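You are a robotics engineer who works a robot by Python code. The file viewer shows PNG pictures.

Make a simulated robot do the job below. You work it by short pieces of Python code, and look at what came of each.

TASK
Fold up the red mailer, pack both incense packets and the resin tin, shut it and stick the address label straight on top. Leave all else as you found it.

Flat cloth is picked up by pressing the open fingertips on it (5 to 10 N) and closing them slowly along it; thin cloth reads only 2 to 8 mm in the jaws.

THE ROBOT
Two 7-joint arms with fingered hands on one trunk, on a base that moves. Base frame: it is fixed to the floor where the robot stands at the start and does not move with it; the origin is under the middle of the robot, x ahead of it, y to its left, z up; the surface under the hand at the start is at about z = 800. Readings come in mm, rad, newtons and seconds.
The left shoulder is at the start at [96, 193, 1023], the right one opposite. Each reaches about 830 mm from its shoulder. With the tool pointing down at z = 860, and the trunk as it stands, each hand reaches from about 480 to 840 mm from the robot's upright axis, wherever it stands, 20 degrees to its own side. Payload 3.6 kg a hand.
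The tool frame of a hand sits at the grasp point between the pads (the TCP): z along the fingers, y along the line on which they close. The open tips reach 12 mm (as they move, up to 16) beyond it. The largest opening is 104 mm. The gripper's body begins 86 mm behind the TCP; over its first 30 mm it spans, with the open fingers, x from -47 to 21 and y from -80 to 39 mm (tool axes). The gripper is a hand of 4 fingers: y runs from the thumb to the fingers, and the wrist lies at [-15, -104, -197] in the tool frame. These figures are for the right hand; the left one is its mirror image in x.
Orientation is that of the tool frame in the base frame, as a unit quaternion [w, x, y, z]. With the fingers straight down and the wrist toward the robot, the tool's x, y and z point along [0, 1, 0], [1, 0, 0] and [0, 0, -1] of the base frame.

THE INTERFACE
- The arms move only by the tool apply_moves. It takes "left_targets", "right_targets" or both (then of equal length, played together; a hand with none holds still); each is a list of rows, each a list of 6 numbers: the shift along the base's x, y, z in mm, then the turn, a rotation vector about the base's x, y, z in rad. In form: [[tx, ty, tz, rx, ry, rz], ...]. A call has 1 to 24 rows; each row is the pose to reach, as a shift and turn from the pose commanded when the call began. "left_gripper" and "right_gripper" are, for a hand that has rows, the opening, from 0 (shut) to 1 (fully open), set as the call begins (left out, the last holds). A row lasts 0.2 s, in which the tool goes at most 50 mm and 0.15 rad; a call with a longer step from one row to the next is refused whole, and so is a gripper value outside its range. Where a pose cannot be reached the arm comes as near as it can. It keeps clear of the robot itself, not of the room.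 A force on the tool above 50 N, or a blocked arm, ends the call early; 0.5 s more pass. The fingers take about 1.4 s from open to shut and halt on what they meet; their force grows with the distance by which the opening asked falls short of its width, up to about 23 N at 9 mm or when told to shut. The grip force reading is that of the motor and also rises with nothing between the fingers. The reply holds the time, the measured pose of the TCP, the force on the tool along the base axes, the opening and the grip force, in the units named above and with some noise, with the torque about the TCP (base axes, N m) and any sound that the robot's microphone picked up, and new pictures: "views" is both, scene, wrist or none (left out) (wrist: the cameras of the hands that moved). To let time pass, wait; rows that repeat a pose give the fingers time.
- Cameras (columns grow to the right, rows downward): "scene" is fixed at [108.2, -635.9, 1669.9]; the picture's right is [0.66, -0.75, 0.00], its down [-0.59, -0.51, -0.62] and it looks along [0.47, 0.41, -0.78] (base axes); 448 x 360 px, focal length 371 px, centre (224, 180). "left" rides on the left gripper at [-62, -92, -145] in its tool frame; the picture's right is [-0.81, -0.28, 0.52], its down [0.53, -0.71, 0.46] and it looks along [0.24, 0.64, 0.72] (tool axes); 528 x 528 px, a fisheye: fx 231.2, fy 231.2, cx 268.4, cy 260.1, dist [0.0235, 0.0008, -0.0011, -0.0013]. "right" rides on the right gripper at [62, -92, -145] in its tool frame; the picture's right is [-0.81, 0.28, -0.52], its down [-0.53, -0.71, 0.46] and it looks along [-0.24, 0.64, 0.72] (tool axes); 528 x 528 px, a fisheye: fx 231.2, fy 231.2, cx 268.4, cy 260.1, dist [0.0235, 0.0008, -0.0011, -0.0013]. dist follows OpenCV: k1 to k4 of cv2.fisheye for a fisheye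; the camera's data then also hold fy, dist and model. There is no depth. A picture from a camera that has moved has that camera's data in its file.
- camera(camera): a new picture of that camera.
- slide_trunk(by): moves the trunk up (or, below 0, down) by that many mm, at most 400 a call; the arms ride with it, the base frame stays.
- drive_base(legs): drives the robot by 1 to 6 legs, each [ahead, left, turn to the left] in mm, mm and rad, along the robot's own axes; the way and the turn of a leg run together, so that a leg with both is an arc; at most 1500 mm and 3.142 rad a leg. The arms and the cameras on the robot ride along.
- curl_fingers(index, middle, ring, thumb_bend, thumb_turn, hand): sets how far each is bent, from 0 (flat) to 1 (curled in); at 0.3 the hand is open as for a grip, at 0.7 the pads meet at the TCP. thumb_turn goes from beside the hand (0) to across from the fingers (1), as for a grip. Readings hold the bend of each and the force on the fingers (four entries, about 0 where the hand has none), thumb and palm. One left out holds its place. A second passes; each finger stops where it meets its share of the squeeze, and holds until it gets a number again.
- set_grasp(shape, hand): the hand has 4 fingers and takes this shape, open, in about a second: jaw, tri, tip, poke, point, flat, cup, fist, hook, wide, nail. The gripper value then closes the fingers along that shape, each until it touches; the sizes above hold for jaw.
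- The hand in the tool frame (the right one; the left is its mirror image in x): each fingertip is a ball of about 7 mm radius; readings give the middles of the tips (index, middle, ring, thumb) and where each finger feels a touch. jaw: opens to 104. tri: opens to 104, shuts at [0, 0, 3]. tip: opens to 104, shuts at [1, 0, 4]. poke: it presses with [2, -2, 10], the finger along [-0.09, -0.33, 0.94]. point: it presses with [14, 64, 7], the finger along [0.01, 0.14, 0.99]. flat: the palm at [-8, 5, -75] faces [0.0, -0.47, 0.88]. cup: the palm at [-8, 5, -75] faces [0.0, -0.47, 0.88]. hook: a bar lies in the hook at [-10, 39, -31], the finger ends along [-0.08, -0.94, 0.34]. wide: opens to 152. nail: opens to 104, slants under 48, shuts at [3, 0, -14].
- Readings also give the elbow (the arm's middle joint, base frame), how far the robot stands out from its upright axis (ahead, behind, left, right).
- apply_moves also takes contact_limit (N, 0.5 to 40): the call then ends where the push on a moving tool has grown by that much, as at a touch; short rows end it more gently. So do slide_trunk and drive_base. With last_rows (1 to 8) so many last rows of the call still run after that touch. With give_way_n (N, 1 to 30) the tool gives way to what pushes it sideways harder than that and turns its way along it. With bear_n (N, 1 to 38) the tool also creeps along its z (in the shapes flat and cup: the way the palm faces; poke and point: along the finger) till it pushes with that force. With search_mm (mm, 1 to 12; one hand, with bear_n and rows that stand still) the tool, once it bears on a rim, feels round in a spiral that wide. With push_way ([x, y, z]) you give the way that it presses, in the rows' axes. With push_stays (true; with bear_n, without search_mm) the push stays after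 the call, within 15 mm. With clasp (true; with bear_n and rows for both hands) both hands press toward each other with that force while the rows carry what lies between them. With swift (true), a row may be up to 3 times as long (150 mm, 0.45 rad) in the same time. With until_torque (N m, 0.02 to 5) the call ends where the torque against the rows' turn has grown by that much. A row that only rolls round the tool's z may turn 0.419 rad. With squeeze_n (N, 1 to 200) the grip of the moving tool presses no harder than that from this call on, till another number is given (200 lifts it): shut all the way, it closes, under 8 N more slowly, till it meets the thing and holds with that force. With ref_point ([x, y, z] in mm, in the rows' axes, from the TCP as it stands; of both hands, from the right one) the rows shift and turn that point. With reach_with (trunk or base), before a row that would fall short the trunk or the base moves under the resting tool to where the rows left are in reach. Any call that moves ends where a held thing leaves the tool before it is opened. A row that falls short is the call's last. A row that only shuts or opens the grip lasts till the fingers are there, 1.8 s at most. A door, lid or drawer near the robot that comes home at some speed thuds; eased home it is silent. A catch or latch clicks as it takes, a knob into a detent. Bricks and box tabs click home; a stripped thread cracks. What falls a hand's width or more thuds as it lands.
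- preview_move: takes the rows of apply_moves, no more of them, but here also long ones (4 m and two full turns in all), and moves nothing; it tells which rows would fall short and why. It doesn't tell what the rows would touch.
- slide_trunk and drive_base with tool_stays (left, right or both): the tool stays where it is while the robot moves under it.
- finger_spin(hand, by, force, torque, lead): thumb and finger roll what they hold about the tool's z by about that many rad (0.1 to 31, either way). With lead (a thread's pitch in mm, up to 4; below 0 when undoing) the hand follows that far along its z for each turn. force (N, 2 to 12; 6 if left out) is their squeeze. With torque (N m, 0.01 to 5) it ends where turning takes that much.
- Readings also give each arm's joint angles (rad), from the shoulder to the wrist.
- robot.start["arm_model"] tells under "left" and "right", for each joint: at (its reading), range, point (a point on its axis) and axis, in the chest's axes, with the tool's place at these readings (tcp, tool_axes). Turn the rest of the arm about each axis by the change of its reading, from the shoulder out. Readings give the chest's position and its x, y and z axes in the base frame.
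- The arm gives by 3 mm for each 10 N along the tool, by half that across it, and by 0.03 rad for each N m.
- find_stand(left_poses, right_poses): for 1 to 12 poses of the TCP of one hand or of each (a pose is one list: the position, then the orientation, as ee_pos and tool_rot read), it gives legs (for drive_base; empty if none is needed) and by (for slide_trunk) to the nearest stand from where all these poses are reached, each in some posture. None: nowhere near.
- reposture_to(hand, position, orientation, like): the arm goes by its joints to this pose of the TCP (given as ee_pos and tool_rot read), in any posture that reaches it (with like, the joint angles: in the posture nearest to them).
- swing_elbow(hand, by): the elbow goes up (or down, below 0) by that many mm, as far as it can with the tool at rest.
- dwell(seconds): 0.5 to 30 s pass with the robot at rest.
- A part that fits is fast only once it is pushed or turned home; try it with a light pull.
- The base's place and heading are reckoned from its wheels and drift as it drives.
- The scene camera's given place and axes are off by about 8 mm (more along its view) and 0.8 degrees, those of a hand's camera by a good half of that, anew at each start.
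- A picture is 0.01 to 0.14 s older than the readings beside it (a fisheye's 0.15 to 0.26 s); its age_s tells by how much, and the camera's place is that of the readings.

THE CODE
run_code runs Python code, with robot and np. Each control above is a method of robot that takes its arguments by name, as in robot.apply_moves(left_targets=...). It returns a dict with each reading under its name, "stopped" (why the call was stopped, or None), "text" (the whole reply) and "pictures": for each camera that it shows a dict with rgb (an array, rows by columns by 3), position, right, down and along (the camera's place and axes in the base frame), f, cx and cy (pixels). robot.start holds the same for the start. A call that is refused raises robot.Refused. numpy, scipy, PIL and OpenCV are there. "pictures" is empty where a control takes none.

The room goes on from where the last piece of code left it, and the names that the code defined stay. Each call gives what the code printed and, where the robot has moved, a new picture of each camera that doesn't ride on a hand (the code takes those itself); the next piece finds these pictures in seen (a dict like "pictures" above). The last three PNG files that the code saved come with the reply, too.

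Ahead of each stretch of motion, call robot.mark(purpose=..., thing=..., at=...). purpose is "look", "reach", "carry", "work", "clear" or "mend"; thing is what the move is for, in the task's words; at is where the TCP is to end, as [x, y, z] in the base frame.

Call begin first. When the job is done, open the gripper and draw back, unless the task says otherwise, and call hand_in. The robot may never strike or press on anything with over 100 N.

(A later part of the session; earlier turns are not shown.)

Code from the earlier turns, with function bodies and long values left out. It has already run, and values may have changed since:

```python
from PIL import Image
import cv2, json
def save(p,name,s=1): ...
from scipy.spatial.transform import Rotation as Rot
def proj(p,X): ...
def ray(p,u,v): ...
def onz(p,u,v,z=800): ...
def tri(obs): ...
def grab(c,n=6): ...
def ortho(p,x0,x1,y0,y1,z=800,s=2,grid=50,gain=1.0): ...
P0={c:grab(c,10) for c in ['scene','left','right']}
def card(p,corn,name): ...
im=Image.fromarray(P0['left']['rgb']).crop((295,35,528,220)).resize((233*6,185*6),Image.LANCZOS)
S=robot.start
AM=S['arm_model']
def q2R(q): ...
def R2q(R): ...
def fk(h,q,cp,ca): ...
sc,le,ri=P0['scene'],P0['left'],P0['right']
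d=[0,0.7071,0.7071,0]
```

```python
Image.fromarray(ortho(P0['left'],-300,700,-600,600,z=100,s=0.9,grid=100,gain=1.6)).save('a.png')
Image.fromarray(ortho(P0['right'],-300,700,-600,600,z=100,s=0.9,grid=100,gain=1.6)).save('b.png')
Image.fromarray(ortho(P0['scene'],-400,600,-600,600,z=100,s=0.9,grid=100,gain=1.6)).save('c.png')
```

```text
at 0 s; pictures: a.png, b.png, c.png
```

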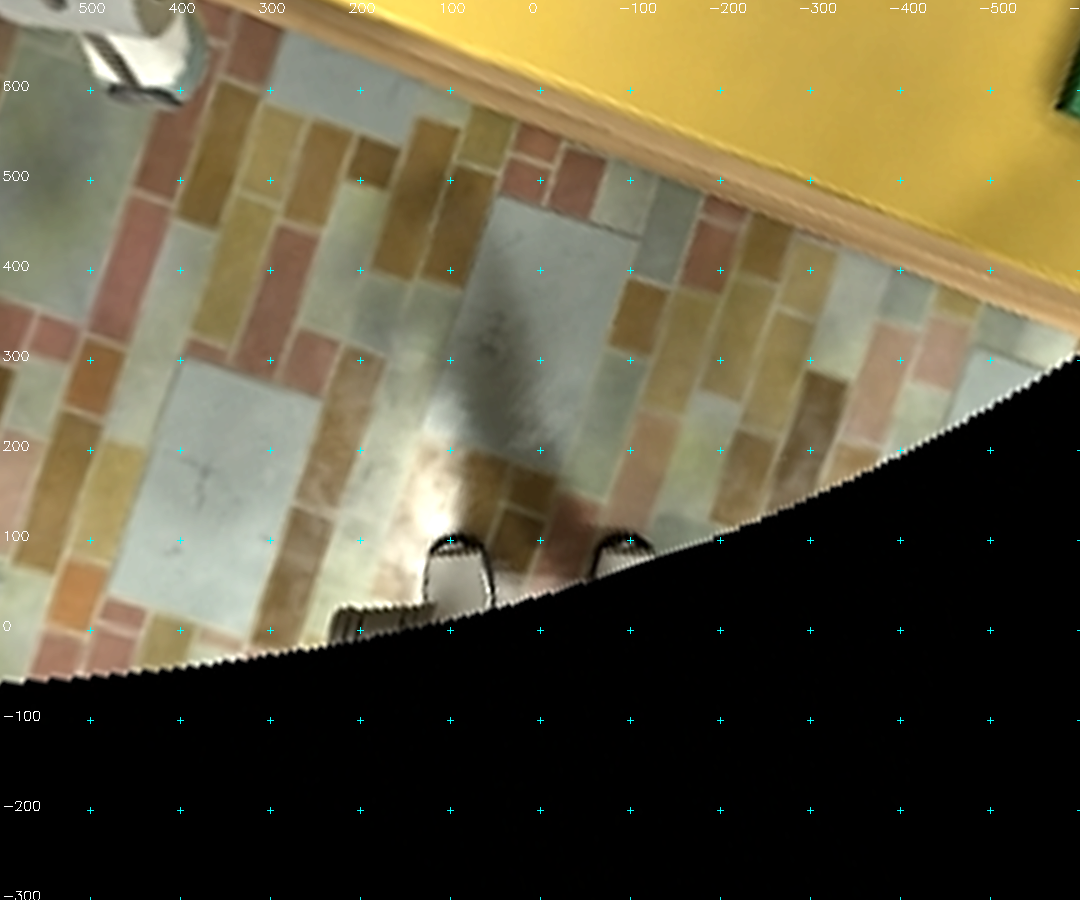

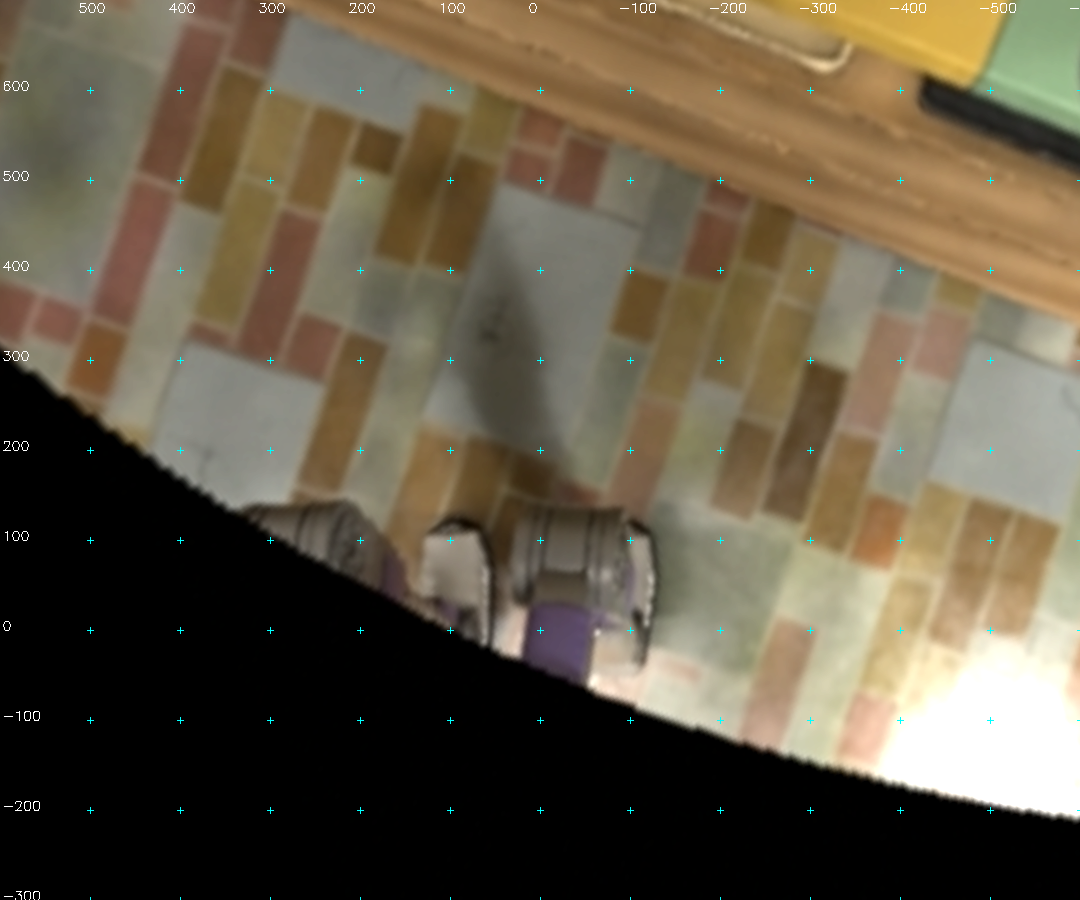

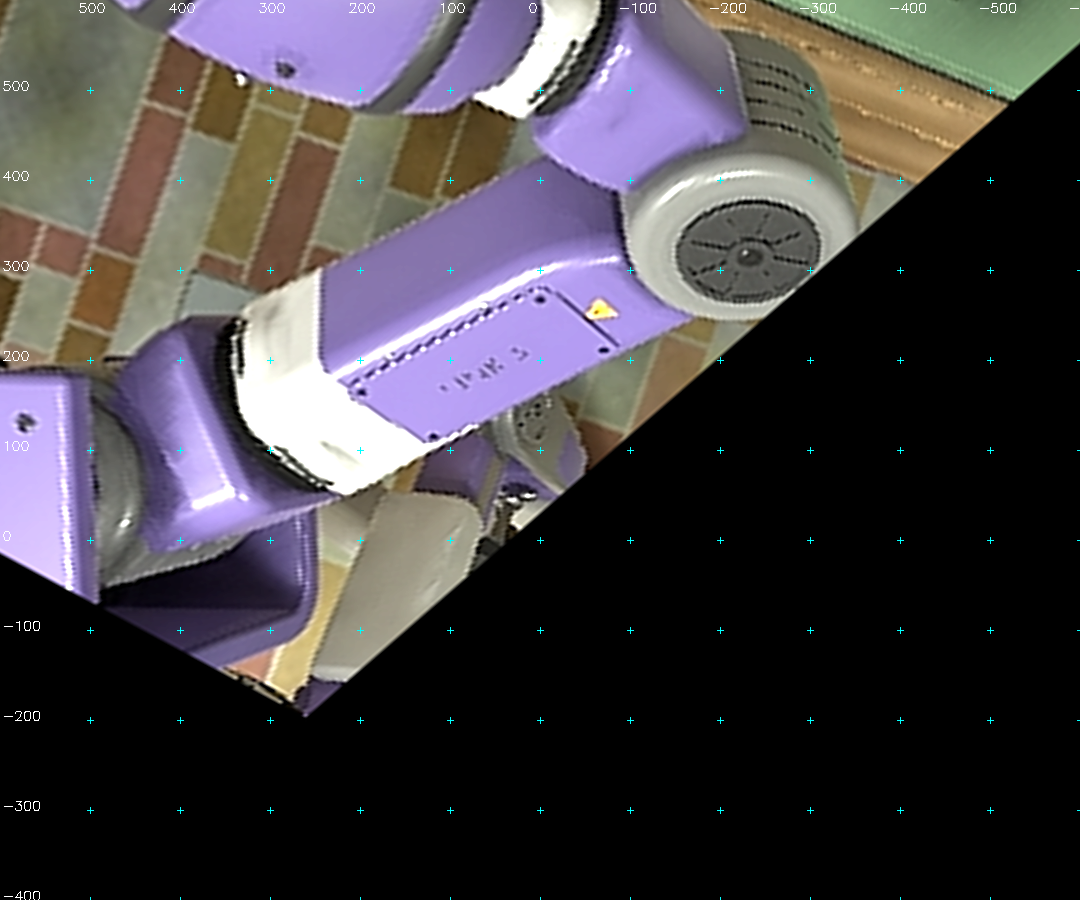

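```python
def brief(r,hs=('left','right')):
    out=[f"t={r['time']} stopped={r['stopped']}"]
    for h in hs:
        out.append(f" {h}: pos={r[h+'_ee_pos']} F={r[h+'_contact_force']} T={r[h+'_wrist_torque']} gap={r[h+'_finger_gap']} ff={r[h+'_finger forces']} q={np.round(r[h+'_joint angles'],2).tolist()} elb={r[h+'_elbow']}")
    for l in r['text'].split('\n'):
        k=l.split(':')[0]
        if k not in S or 'sound' in l: out.append(' | '+l)
    print('\n'.join(out))
robot.mark(purpose='reach',thing='red mailer blank',at=[845,190,1060])
r=robot.drive_base(legs=[[253,207,-0.065]])
L=r
print(r['text'])
P1={c:grab(c,8) for c in ['scene','left','right']}
save(P1['left'],'left.png',2); save(P1['right'],'right.png',2)
```

```text
time: 2.5
left_ee_pos: [848.9, 196.0, 1062.1]
left_tool_rot: [0.0, 0.729, 0.684, 0.0]
left_contact_force: [-0.2, 0.3, -0.2]
left_wrist_torque: [0.02, -0.03, 0.02]
left_finger_gap: 103.5
left_gripper_force: 0.1
left_shape: jaw
left_bend: [0.3, 0.3, 0.3, 0.3, 0.97]
left_finger forces: [0.0, 0.0, 0.0, 0.0, 0.0, 0.0]
left_fingertips: [[-6.1, 57.9, 3.9], [10.9, 58.8, 4.4], [28.4, 59.7, -0.8], [0.0, -60.4, 1.4]]
left_joint angles: [2.299, 0.246, -0.876, 1.538, 0.946, -2.011, 0.951]
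left_elbow: [684.4, 428.9, 1066.9]
right_ee_pos: [663.3, -107.5, 1078.5]
right_tool_rot: [0.0, 0.729, 0.684, 0.001]
right_contact_force: [0.4, 0.3, -0.4]
right_wrist_torque: [-0.02, 0.0, 0.01]
right_finger_gap: 103.7
right_gripper_force: 0.1
right_shape: jaw
right_bend: [0.3, 0.3, 0.3, 0.3, 0.97]
right_finger forces: [0.1, 0.0, 0.0, 0.0, 0.0, 0.0]
right_fingertips: [[5.7, 57.4, 3.2], [-10.9, 59.0, 3.6], [-27.7, 59.4, 0.2], [1.1, -59.3, 2.4]]
right_joint angles: [2.311, 1.189, -0.658, 2.107, -1.541, 2.011, -2.309]
right_elbow: [462.4, -280.5, 1061.1]
trunk travel left (down, up): [-250.0, 286.0]
robot x, y, heading: [269.7, 208.3, -0.064]
stands out: [656.0, 292.0, 320.0, 552.0]
chest position: [346.6, 199.7, 1033.9]
chest axes: [[0.8001, -0.0493, -0.5978], [0.062, 0.9981, 0.0006], [0.5966, -0.0375, 0.8017]]
at 3 s; pictures: scene, left.png, right.png
```

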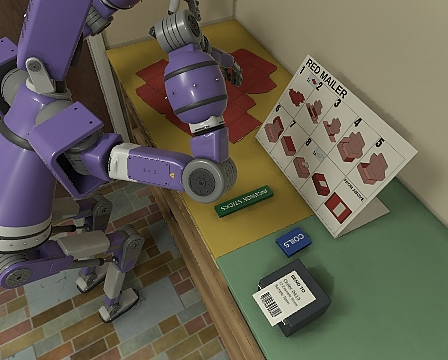

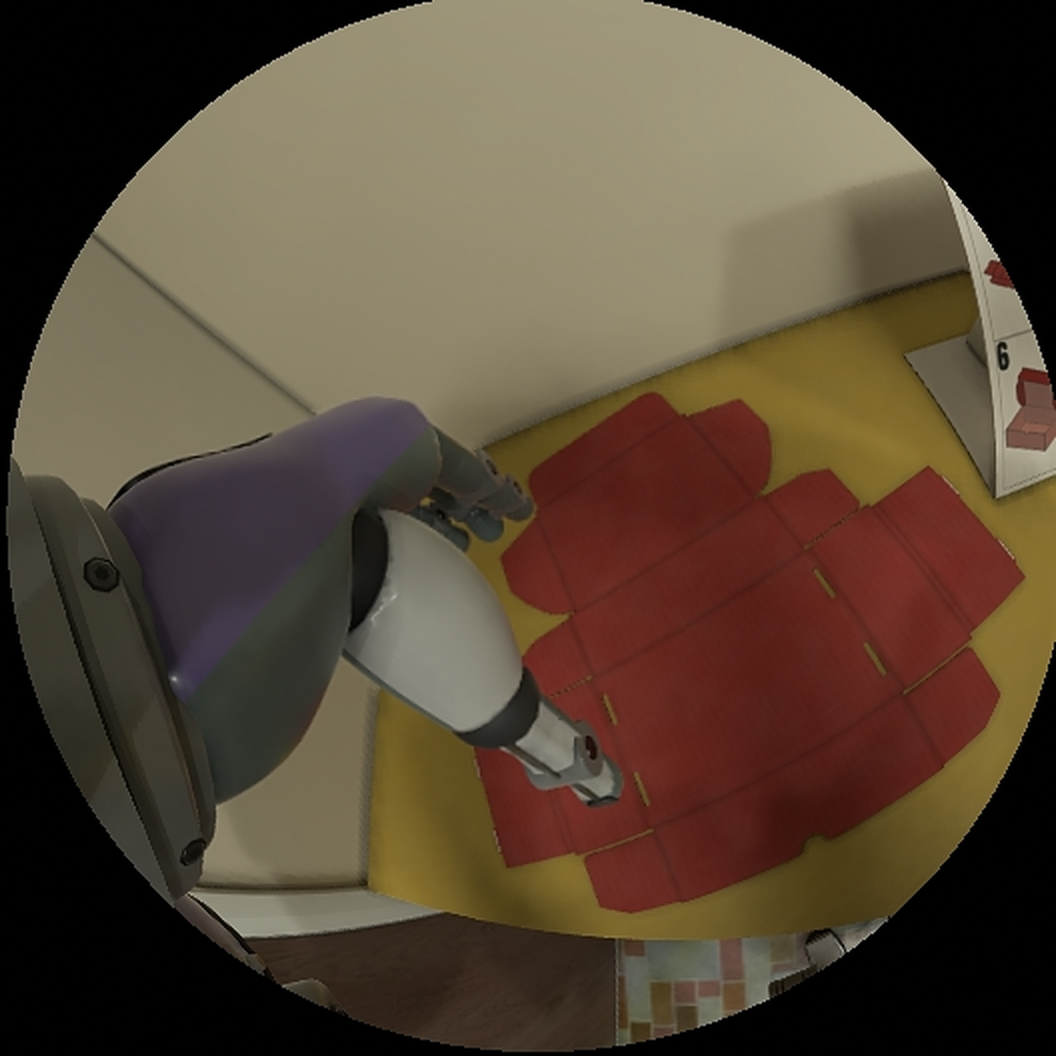

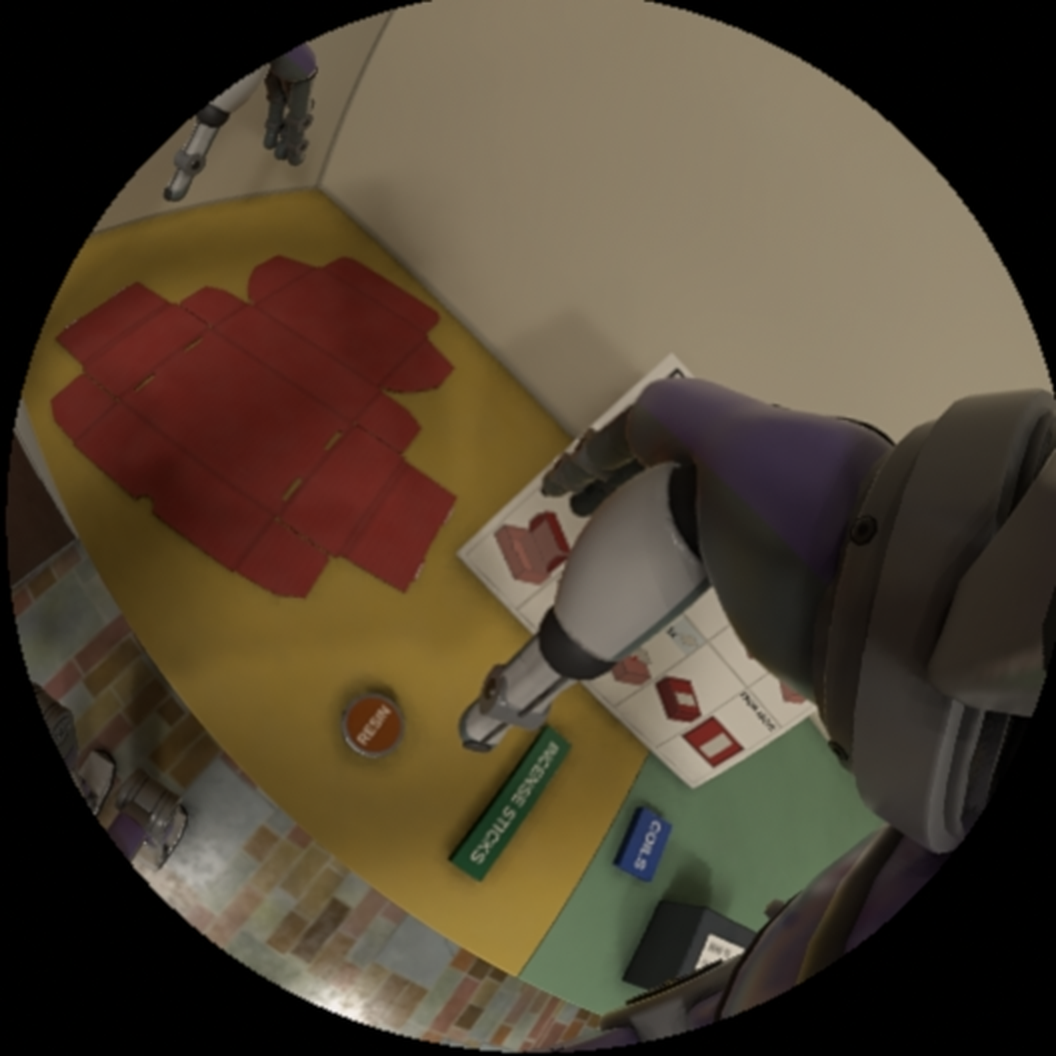

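```python
Image.fromarray(ortho(P1['left'],660,1240,-140,480,s=2,gain=1.7)).save('a.png')
Image.fromarray(ortho(P1['right'],660,1240,-140,480,s=2,gain=1.7)).save('b.png')
def crop(p,box,s=6,gain=1.3):
    im=Image.fromarray(np.clip(p['rgb']*gain,0,255).astype(np.uint8)).crop(box)
    return im.resize((int(im.width*s),int(im.height*s)),Image.BICUBIC)
def side(ims,name):
    W=sum(i.width for i in ims); H=max(i.height for i in ims); o=Image.new('RGB',(W,H)); x=0
    for i in ims: o.paste(i,(x,0)); x+=i.width
    o.save(name)
side([crop(P1['left'],(250,340,320,415),9),crop(P1['right'],(70,20,170,110),8)],'c.png')
```

```text
at 3 s; pictures: a.png, b.png, c.png
```

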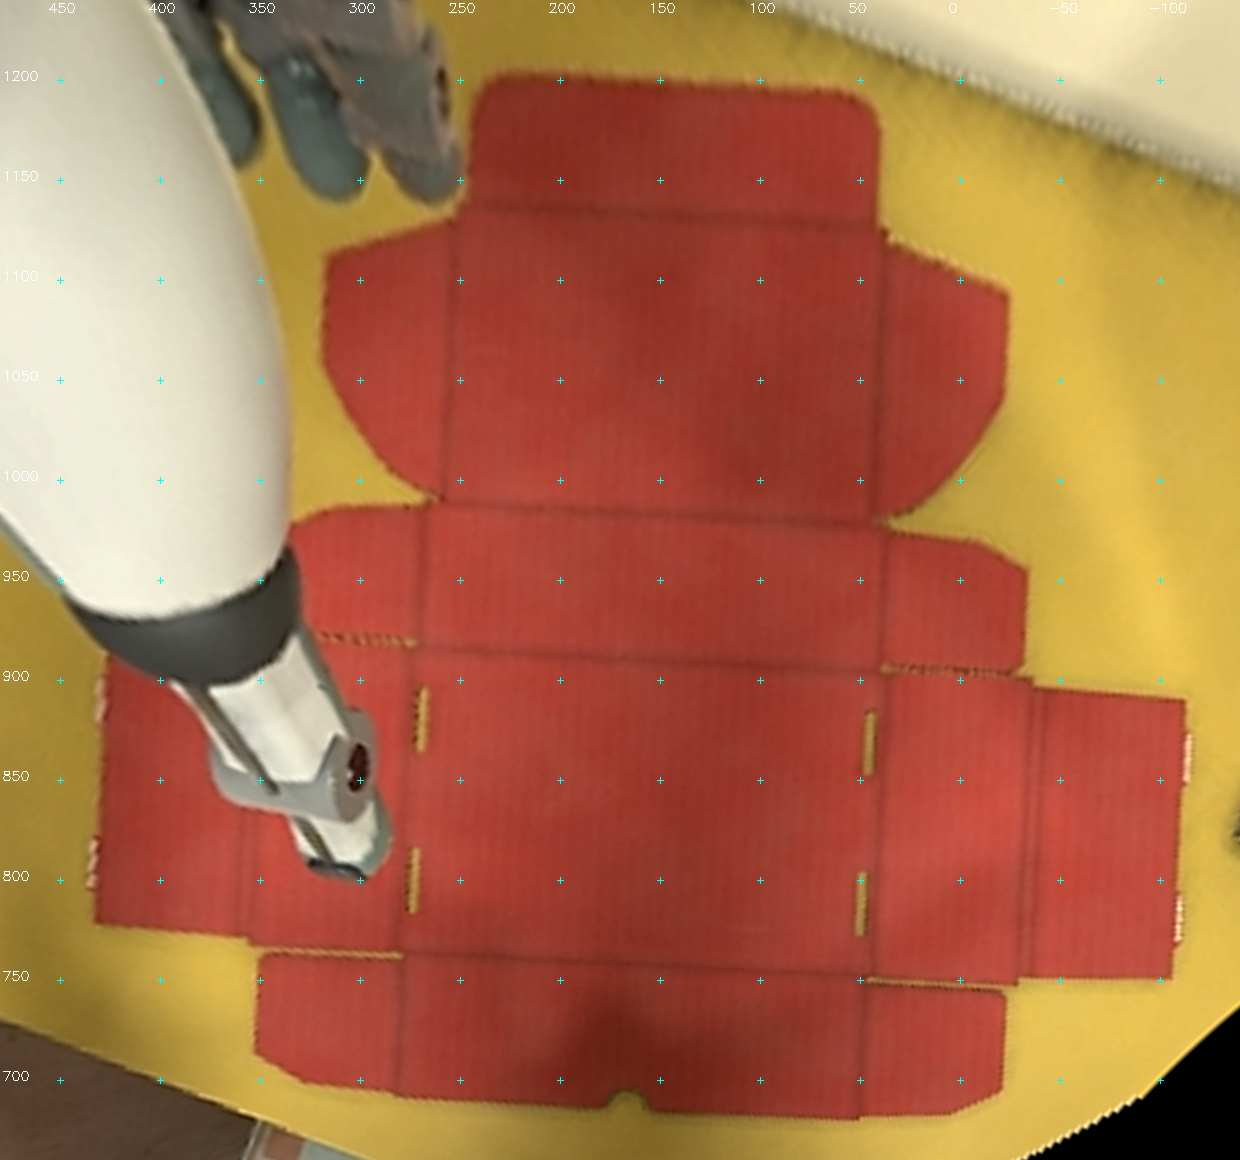

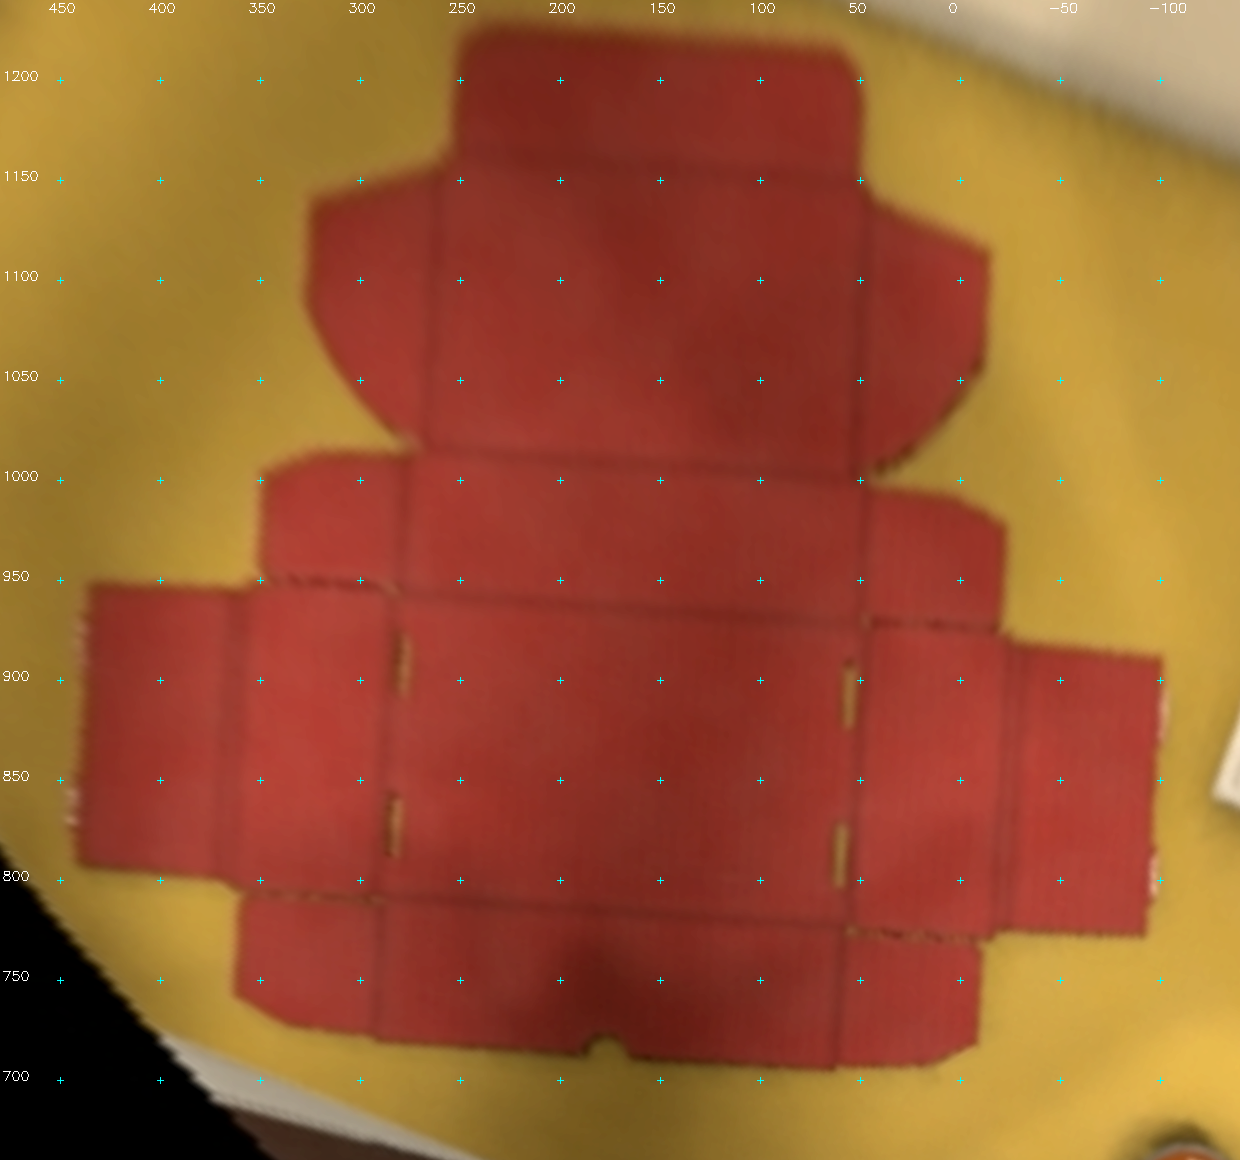

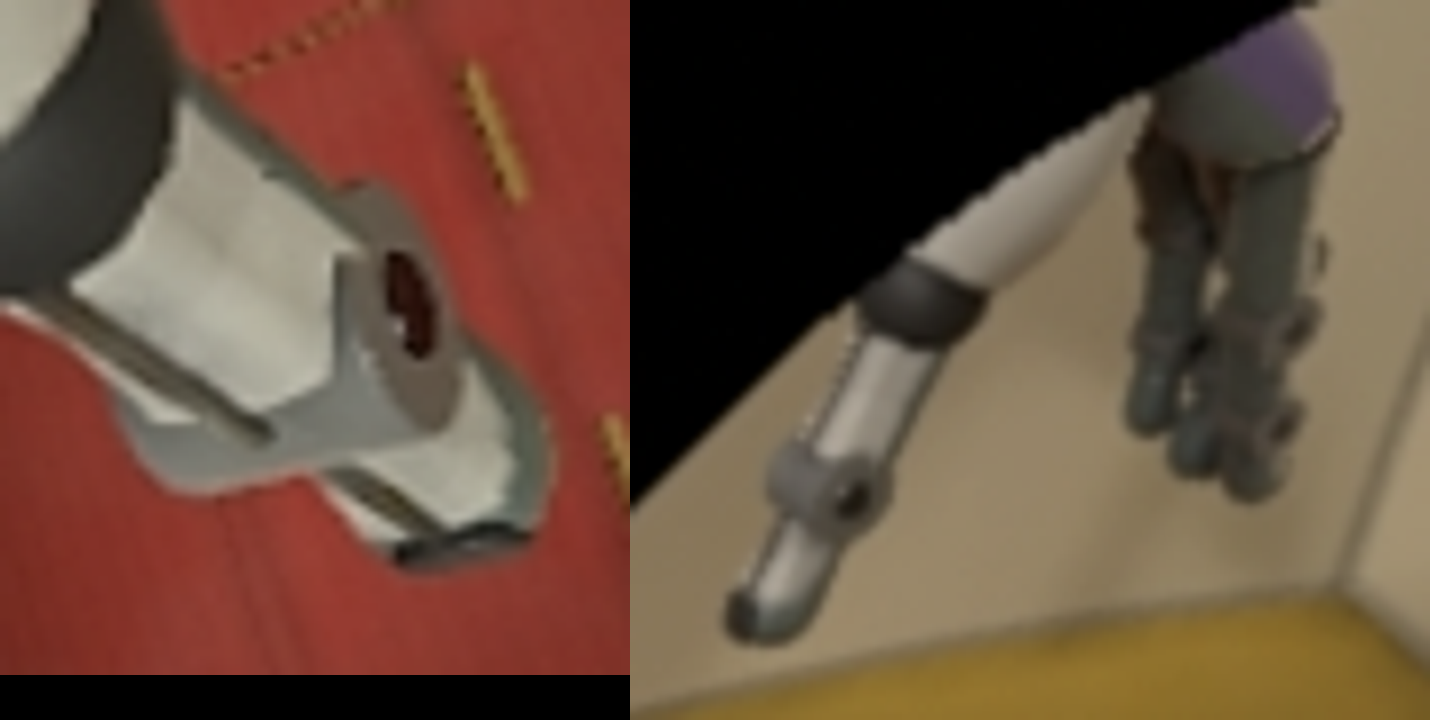

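```python
from scipy.optimize import least_squares
def o2w(c,r,x1=1240,y1=480,s=2): return np.array([x1-r/s,y1-c/s,800.])
FE={'sRb':(870,742),'sRf':(861,903),'sLb':(421,719),'sLf':(413,881),'notch':(627,1095),'iRf':(1172,978),'iRb':(1186,701),'iLf':(96,923),
    'eRf':(1003,1092),'eLf':(256,1053),'eRb':(1028,570),'dR':(1009,293),'dL':(327,259),'nR':(880,524),'nL':(438,501),'tR':(881,229),'cR':(1010,986),'cL':(252,948),'tcR':(872,102),'tcL':(480,83)}
FW={k:o2w(*v) for k,v in FE.items()}
def redness(im):
    im=im.astype(np.float32); return cv2.GaussianBlur(im[...,1]/(im[...,0]+8),(0,0),1.2)
def match(pref,X,p,off,hw=16,sr=9,s=3):
    a=redness(ortho(pref,X[0]-hw,X[0]+hw,X[1]-hw,X[1]+hw,z=X[2],s=s,grid=0))
    Y=X+off; w=hw+sr
    b=redness(ortho(p,Y[0]-w,Y[0]+w,Y[1]-w,Y[1]+w,z=Y[2],s=s,grid=0))
    m=cv2.matchTemplate(b,a,cv2.TM_CCOEFF_NORMED); i,j=np.unravel_index(m.argmax(),m.shape)
    if not(0<i<m.shape[0]-1 and 0<j<m.shape[1]-1): return None,0
    di=0.5*(m[i-1,j]-m[i+1,j])/(m[i-1,j]-2*m[i,j]+m[i+1,j]); dj=0.5*(m[i,j-1]-m[i,j+1])/(m[i,j-1]-2*m[i,j]+m[i,j+1])
    Z=Y+np.array([sr-(i+di)/s,sr-(j+dj)/s,0])
    return proj(p,Z),m[i,j]
OBS=[] # (cam, epoch, pic, key, uv)
for k,X in FW.items(): OBS.append(('left',1,P1['left'],k,proj(P1['left'],X)))
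for cam,ep,p,off in [('right',1,P1['right'],[24,10,0]),('left',0,P0['left'],[0,-1,0]),('right',0,P0['right'],[25,8,0]),('scene',0,P0['scene'],[22,1,0])]:
    o=[]
    for k,X in FW.items():
        uv,sc_=match(P1['left'],X,p,np.array(off,float))
        if sc_>0.8: OBS.append((cam,ep,p,k,uv)); o.append((k,(onz(p,*uv)-X)[:2].round(1).tolist(),round(float(sc_),2)))
    print(cam,ep,o)
def corr(p,c):
    q=dict(p); A=np.array([p['right'],p['down'],p['along']]).T
    A=A/np.linalg.norm(A,axis=0)
    q['position']=p['position']+A@c[:3]; A2=A@Rot.from_rotvec(c[3:6]).as_matrix()
    q['right'],q['down'],q['along']=A2.T; return q
def odo(p,o):
    q=dict(p); R=Rot.from_rotvec([0,0,o[2]]).as_matrix()
    q['position']=R@p['position']+[o[0],o[1],0]
    for k in ['right','down','along']: q[k]=R@p[k]
    return q
def bundle(OBS,zprior=(801.5,4)):
    keys=list(FW)
    def unpack(x): return {'left':x[0:6],'right':x[6:12],'scene':x[12:18]},x[18:21],x[21],dict(zip(keys,x[22:].reshape(-1,3)))
    def res(x):
        C,o,z0,W=unpack(x); R=[]
        for cam,ep,p,k,uv in OBS:
            q=corr(p,C[cam])
            if ep==0 and cam!='scene': q=odo(q,o)
            R+=list((proj(q,W[k])-uv)/0.35)
        for c in ['left','right']: R+=list(C[c][:3]/3.5)+list(C[c][3:]/0.008)
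        R+=list(C['scene'][:3]/10)+list(C['scene'][3:]/0.014)+[o[0]/4,o[1]/4,o[2]/0.006,(z0-zprior[0])/zprior[1]]
        R+=[(W[k][2]-z0)/3 for k in keys]
        return np.array(R)
    x0=np.r_[np.zeros(21),801.5,np.concatenate([FW[k] for k in keys])]
    s=least_squares(res,x0,loss='soft_l1',x_scale='jac')
    J=s.jac; sd=np.sqrt(np.diag(np.linalg.inv(J.T@J)))
    return unpack(s.x),unpack(sd),np.sqrt(np.mean(s.fun[:2*len(OBS)]**2))*0.35
(CAL,OD,Z0,W),sd,rms=bundle(OBS)
np.set_printoptions(suppress=True,precision=4,linewidth=170)
print(CAL,OD,Z0,rms); print(sd[0],sd[1],sd[2])
for k in W: print(k,W[k].round(1),sd[3][k].round(1))
```

```text
right 1 [('sRb', [23.3, 10.0], 0.96), ('sRf', [24.0, 10.6], 0.97), ('sLb', [26.9, 8.7], 0.94), ('notch', [26.4, 10.4], 1.0), ('iRf', [22.1, 12.9], 1.0), ('iRb', [21.1, 11.9], 0.99), ('iLf', [29.7, 9.2], 0.99), ('eRf', [24.4, 12.4], 1.0), ('eLf', [29.3, 10.0], 0.99), ('eRb', [22.4, 10.9], 0.99), ('dR', [21.3, 9.9], 0.99), ('dL', [26.8, 7.6], 0.99), ('nR', [22.3, 9.0], 0.96), ('nL', [26.4, 7.6], 0.95), ('tR', [21.9, 8.7], 0.99), ('cR', [23.4, 12.0], 0.99), ('cL', [28.7, 10.0], 0.99), ('tcR', [22.7, 9.3], 0.99), ('tcL', [24.9, 7.9], 0.98)]
left 0 [('sRb', [0.5, 0.4], 0.97), ('sRf', [0.6, 0.4], 0.97), ('iRf', [-0.1, 1.2], 1.0), ('iRb', [0.1, 1.6], 0.99), ('iLf', [-1.0, 3.5], 0.84), ('eRf', [1.4, 1.0], 1.0), ('eRb', [-0.0, 1.5], 0.99), ('dR', [-1.9, 1.9], 0.99), ('nR', [-1.0, -1.2], 0.95), ('tR', [-2.3, 0.4], 0.99), ('cR', [0.3, 0.6], 0.96), ('tcR', [-2.9, 1.7], 0.99)]
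right 0 [('sRb', [27.9, 8.7], 0.86), ('sRf', [23.7, 8.8], 0.87), ('notch', [29.5, 9.0], 0.98), ('iRf', [24.1, 10.3], 0.98), ('iRb', [23.3, 10.4], 0.97), ('iLf', [33.7, 6.9], 0.96), ('eRf', [26.3, 10.0], 0.99), ('eLf', [32.5, 8.2], 0.98), ('eRb', [23.6, 9.6], 0.98), ('dR', [22.4, 7.8], 0.98), ('dL', [28.2, 6.9], 0.96), ('nR', [24.5, 3.8], 0.84), ('nL', [28.7, 8.9], 0.84), ('tR', [23.5, 6.5], 0.98), ('cR', [25.6, 10.0], 0.96), ('cL', [31.1, 9.2], 0.95), ('tcR', [24.0, 9.3], 0.98), ('tcL', [25.9, 6.3], 0.96)]
scene 0 [('sRb', [21.6, 0.6], 0.88), ('sRf', [22.7, 2.6], 0.86), ('notch', [25.9, 5.2], 0.98), ('iRf', [18.0, 3.1], 0.98), ('iRb', [17.6, 0.6], 0.95), ('eRf', [21.3, 5.5], 0.97), ('eRb', [17.4, -1.0], 0.99), ('dR', [14.8, -4.8], 0.98), ('dL', [21.7, -5.2], 0.99), ('nR', [18.4, -4.3], 0.94), ('nL', [24.0, -3.7], 0.95), ('tR', [14.4, -6.3], 0.97), ('cR', [18.8, 3.7], 0.94), ('cL', [28.5, 5.4], 0.95), ('tcR', [14.1, -6.5], 0.99), ('tcL', [16.6, -6.5], 0.99)]
{'left': array([-4.1341, -2.5036, 11.5117,  0.0058, -0.0025,  0.0009]), 'right': array([ 1.8537,  9.8835, -5.0068,  0.0022, -0.0006, -0.0081]), 'scene': array([-7.2598,  8.8316, 11.0268,  0.007 ,  0.002 , -0.019 ])} [ 1.7024  2.2946 -0.0008] 801.5999446623781 0.21403117995454068
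{'left': array([5.5855, 3.7191, 5.2519, 0.0043, 0.0039, 0.0051]), 'right': array([3.3239, 5.6952, 5.2009, 0.0034, 0.0041, 0.0046]), 'scene': array([ 6.8739,  6.8581, 10.7739,  0.0038,  0.0051,  0.0054])} [2.4666 2.4032 0.0016] 3.609391817877933
sRb [880.1  50.3 801.7] [6.3 4.8 3.8]
sRf [800.8  55.  800.6] [6.1 4.7 3.8]
sLb [892.  271.6 801.7] [6.5 5.7 4.1]
sLf [812.1 275.6 801.6] [6.3 5.7 4.7]
notch [706.6 170.3 801.4] [6.1 5.  3.8]
iRf [763.1 -98.2 800.4] [6.1 4.5 3.8]
iRb [ 899.7 -105.1  801.6] [6.4 4.7 3.8]
iLf [791.7 431.4 802.3] [6.5 6.7 4.1]
eRf [707.5 -14.6 801. ] [6.  4.5 3.7]
eLf [727.9 352.2 802.6] [6.3 6.  4. ]
eRb [964.4 -27.2 802.1] [6.6 4.8 3.8]
dR [1101.3  -18.1  801.8] [7.2 5.2 3.9]
dL [1119.3  318.2  801.7] [7.6 6.5 4.1]
nR [989.   44.4 799.8] [6.7 5.  3.8]
nL [999.9 263.1 801.6] [6.9 5.8 4. ]
tR [1133.3   44.5  801.5] [7.4 5.3 3.9]
cR [759.4 -18.3 800.7] [6.1 4.5 3.8]
cL [779.2 354.7 802.3] [6.3 6.1 3.9]
tcR [1194.6   49.7  802.9] [7.8 5.5 4. ]
tcL [1204.6  242.7  802.4] [8.2 6.3 4.2]
at 3 s; pictures: none, as the robot has not moved
```

```python
def tips(r,h):
    R=q2R(r[h+'_tool_rot']); return np.array(r[h+'_fingertips'])@R.T+r[h+'_ee_pos']
def draw_tips(p,r,box,s,hs=('left','right'),cal=None):
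    im=np.array(crop(p,box,s))
    for q,col in ([(p,(0,255,0))]+([(corr(p,cal),(0,255,255))] if cal is not None else [])):
      for h in hs:
        for X in tips(r,h):
            d=X-q['position']; a=np.cross(d,[0,0,1.]); a/=np.linalg.norm(a); b=np.cross(d,a); b/=np.linalg.norm(b)
            th=np.linspace(0,2*np.pi,30)[:,None]
            uv=(proj(q,X+7*(np.cos(th)*a+np.sin(th)*b))+0.5-box[:2])*s
            cv2.polylines(im,[uv.astype(np.int32)],True,col,1)
    return Image.fromarray(im)
side([draw_tips(P1['left'],L,(200,210,340,430),4,cal=CAL['left']),draw_tips(P1['right'],L,(200,200,340,420),4,cal=CAL['right'])],'a.png')
side([draw_tips(P1['right'],L,(70,20,170,110),7,cal=CAL['right']),draw_tips(P0['scene'],S,(120,30,240,190),5,cal=CAL['scene'])],'b.png')
```

```text
at 3 s; pictures: a.png, b.png
```

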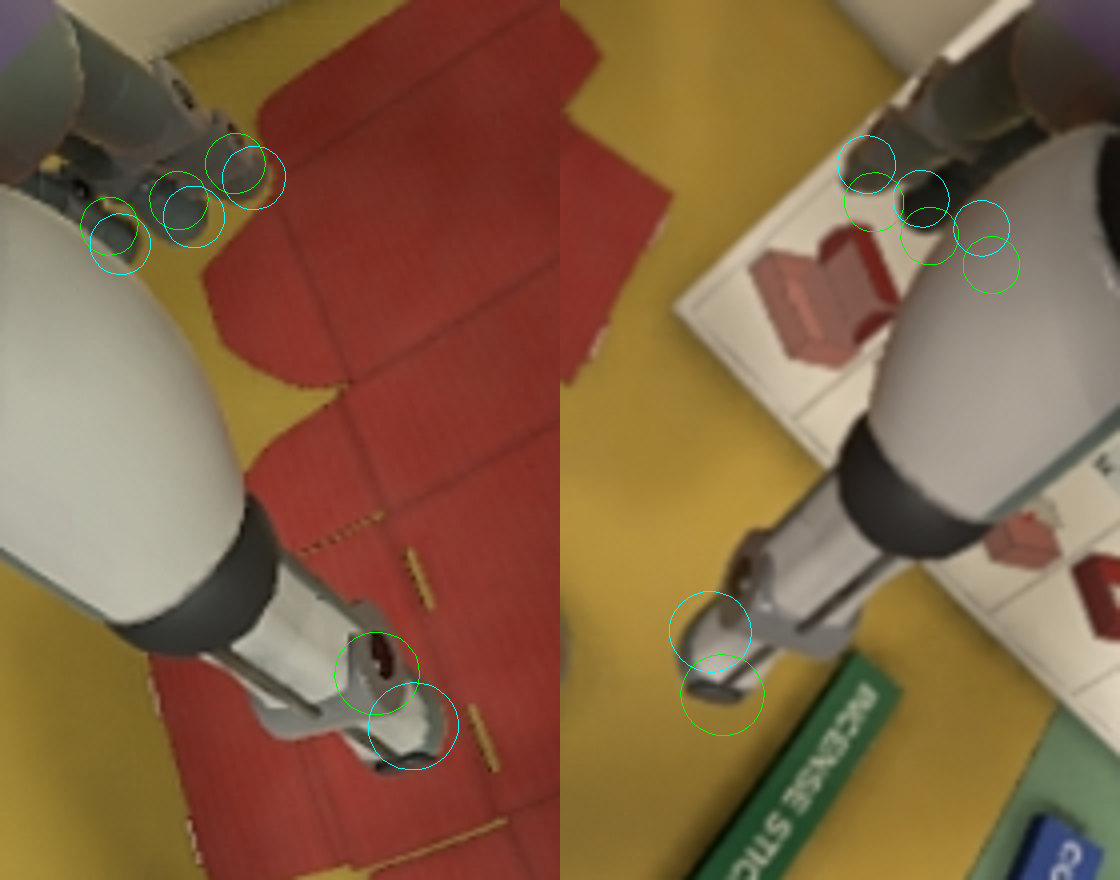

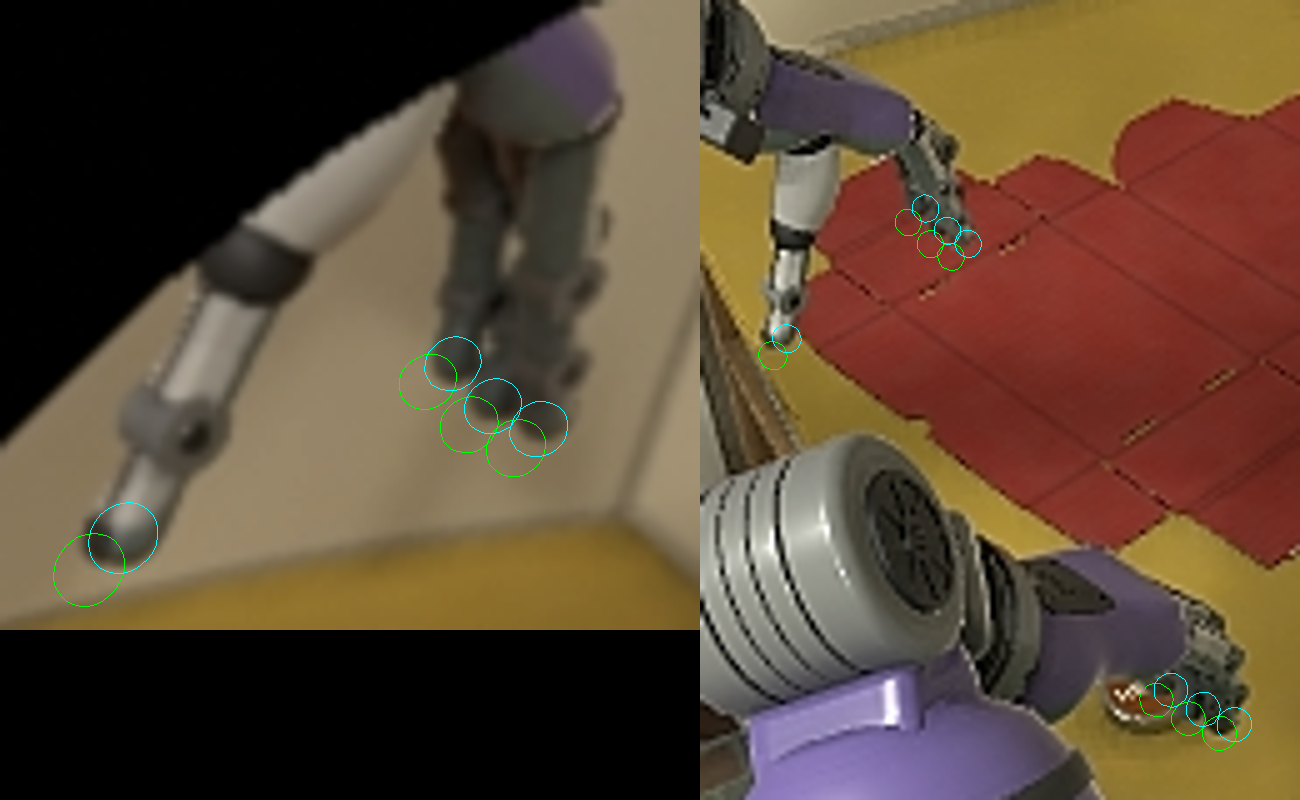

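```python
def zp(x,y,box,s): return np.array([x/s+box[0]-0.5,y/s+box[1]-0.5])
TL=tips(L,'left'); TR=tips(L,'right'); TL0=tips(S,'left')
KN=[('left',P1['left'],TL[0],zp(237,176,(200,210),4),1.3),('left',P1['left'],TL[1],zp(182,212,(200,210),4),1.3),('left',P1['left'],TL[3],zp(403,722,(200,210),4),2),
    ('right',P1['right'],TR[0],zp(307,168,(200,200),4),1.3),('right',P1['right'],TR[1],zp(361,204,(200,200),4),1.3),('right',P1['right'],TR[3],zp(158,654,(200,200),4),2),
    ('right',P1['right'],TL[3],zp(121,530,(70,20),7),0.8),('right',P1['right'],TL[0],zp(543,414,(70,20),7),0.8),('right',P1['right'],TL[1],zp(495,393,(70,20),7),0.8),('right',P1['right'],TL[2],zp(453,357,(70,20),7),0.8),
    ('scene',P0['scene'],TL0[3],zp(78,332,(120,30),5),1),('scene',P0['scene'],TL0[0],zp(258,230,(120,30),5),1)]
def bundle(OBS,zprior=(801.5,4)):
    keys=list(FW)
    def unpack(x): return {'left':x[0:6],'right':x[6:12],'scene':x[12:18]},x[18:21],x[21],dict(zip(keys,x[22:].reshape(-1,3)))
    def res(x):
        C,o,z0,W=unpack(x); R=[]; cache={}
        for cam,ep,p,k,uv in OBS:
            if id(p) not in cache:
                q=corr(p,C[cam])
                if ep==0 and cam!='scene': q=odo(q,o)
                cache[id(p)]=q
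            R+=list((proj(cache[id(p)],W[k])-uv)/0.35)
        for cam,p,X,uv,sg in KN: R+=list((proj(corr(p,C[cam]),X)-uv)/sg)
        for c in ['left','right']: R+=list(C[c][:3]/7)+list(C[c][3:]/0.009)
        R+=list(C['scene'][:3]/10)+list(C['scene'][3:]/0.014)+[o[0]/4,o[1]/4,o[2]/0.006,(z0-zprior[0])/zprior[1]]
        R+=[(W[k][2]-z0)/1.5 for k in keys]
        return np.array(R)
    x0=np.r_[np.zeros(21),801.5,np.concatenate([FW[k] for k in keys])]
    s=least_squares(res,x0,loss='soft_l1',x_scale='jac')
    J=s.jac; sd=np.sqrt(np.diag(np.linalg.inv(J.T@J)))
    return unpack(s.x),unpack(sd),np.sqrt(np.mean(s.fun[:2*len(OBS)]**2))*0.35
(CAL,OD,Z0,W),sd,rms=bundle(OBS)
print(CAL,OD,Z0,rms); print(sd[0],sd[1],sd[2])
for k in W: print(k,W[k].round(1),sd[3][k].round(1))
for cam,p,X,uv,sg in KN: print(cam,(proj(corr(p,CAL[cam]),X)-uv).round(1))
c0=np.mean([W[k] for k in ['sRb','sRf','sLb','sLf']],0)
vdir=(W['iLf']-W['iRf'])+(W['eLf']-W['eRf'])+(W['dL']-W['dR'])+(W['cL']-W['cR']); yaw0=np.arctan2(-vdir[0],vdir[1]); print(c0,yaw0)
def Rz(a): return Rot.from_rotvec([0,0,a]).as_matrix()
for k in W: print(k,((W[k]-c0)@Rz(yaw0)).round(1))
def orthob(p,B,u0,u1,v0,v1,w=0,s=2,grid=50,gain=1.6):
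    q=dict(p); R=Rz(B[3]); q['position']=(p['position']-B[:3])@R
    for k in ['right','down','along']: q[k]=p[k]@R
    return ortho(q,u0,u1,v0,v1,z=w,s=s,grid=grid,gain=gain)
B=np.r_[c0[:2],Z0,yaw0]
Image.fromarray(orthob(corr(P1['left'],CAL['left']),B,-160,160,-285,20,s=4,grid=20)).save('a.png')
Image.fromarray(orthob(corr(P1['left'],CAL['left']),B,60,380,-200,200,s=3,grid=20)).save('b.png')
```

```text
{'left': array([-1.6371, -2.0746, 13.944 ,  0.004 , -0.0035, -0.0029]), 'right': array([ 1.4746,  9.2673, -1.4038,  0.0033, -0.0011, -0.0127]), 'scene': array([-2.8959,  8.672 , 22.0829,  0.008 , -0.0001, -0.0229])} [ 4.2348  2.3901 -0.0009] 800.8423480019314 0.2167349000858063
{'left': array([1.0323, 0.9979, 1.4578, 0.0032, 0.003 , 0.0032]), 'right': array([1.2038, 0.8814, 1.4794, 0.0025, 0.0032, 0.0024]), 'scene': array([4.7422, 3.9237, 6.302 , 0.0032, 0.0037, 0.0035])} [1.4423 1.7396 0.0015] 2.3635603750335203
sRb [880.3  49.6 801. ] [1.8 1.  2.5]
sRf [801.3  54.  800.2] [1.5 1.  2.4]
sLb [891.1 269.5 800.9] [1.9 1.8 2.6]
sLf [811.7 273.2 800.8] [1.6 1.8 2.8]
notch [707.3 168.2 800.7] [1.2 1.3 2.4]
iRf [764.6 -98.4 800.2] [1.6 1.2 2.5]
iRb [ 900.4 -104.7  801.2] [2.1 1.3 2.5]
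iLf [790.8 428.2 800.9] [1.7 2.8 2.6]
eRf [709.  -15.5 800.6] [1.3 1.1 2.5]
eLf [727.7 349.2 801.3] [1.4 2.2 2.6]
eRb [964.4 -27.  801.4] [2.3 1.2 2.5]
dR [1100.3  -17.4  801.2] [3.1 1.4 2.6]
dL [1116.8  316.8  800.7] [3.3 2.4 2.7]
nR [988.2  44.2 799.6] [2.4 1.2 2.6]
nL [998.4 261.6 800.7] [2.4 1.8 2.6]
tR [1131.9   44.9  800.9] [3.3 1.5 2.6]
cR [760.6 -19.  800.3] [1.5 1.  2.5]
cL [778.8 351.7 801.1] [1.5 2.2 2.6]
tcR [1193.2   50.4  801.8] [3.8 1.7 2.7]
tcL [1202.3  242.3  801.2] [3.9 2.2 2.8]
left [ 1.6 -0.5]
left [0.2 0.3]
left [-1.3  2.4]
right [ 0.7 -0.2]
right [ 0.9 -0.5]
right [-2.3 -2.4]
right [-0.2 -0.6]
right [-0.4  0.8]
right [-0.1  0.5]
right [ 0.2 -0.5]
scene [0.1 0.4]
scene [1.  1.8]
[846.1009 161.5777 800.7202] -0.04985417745185594
sRb [  39.7 -110.1    0.3]
sRf [ -39.3 -109.7   -0.6]
sLb [ 39.5 110.1   0.2]
sLf [-39.9 109.8   0.1]
notch [-138.9   -0.3   -0. ]
iRf [ -68.4 -263.7   -0.5]
iRb [  67.5 -263.2    0.5]
iLf [-68.5 263.5   0.2]
eRf [-128.1 -183.7   -0.1]
eLf [-127.6  181.5    0.5]
eRb [ 127.6 -182.5    0.7]
dR [ 262.8 -166.1    0.5]
dL [262.6 168.5   0. ]
nR [ 147.8 -110.2   -1.2]
nL [147.1 107.5  -0. ]
tR [ 291.2 -102.3    0.2]
cR [ -76.4 -184.6   -0.4]
cL [-76.7 186.6   0.4]
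tcR [352.2 -93.7   1.1]
tcL [351.7  98.4   0.4]
at 3 s; pictures: a.png, b.png
```

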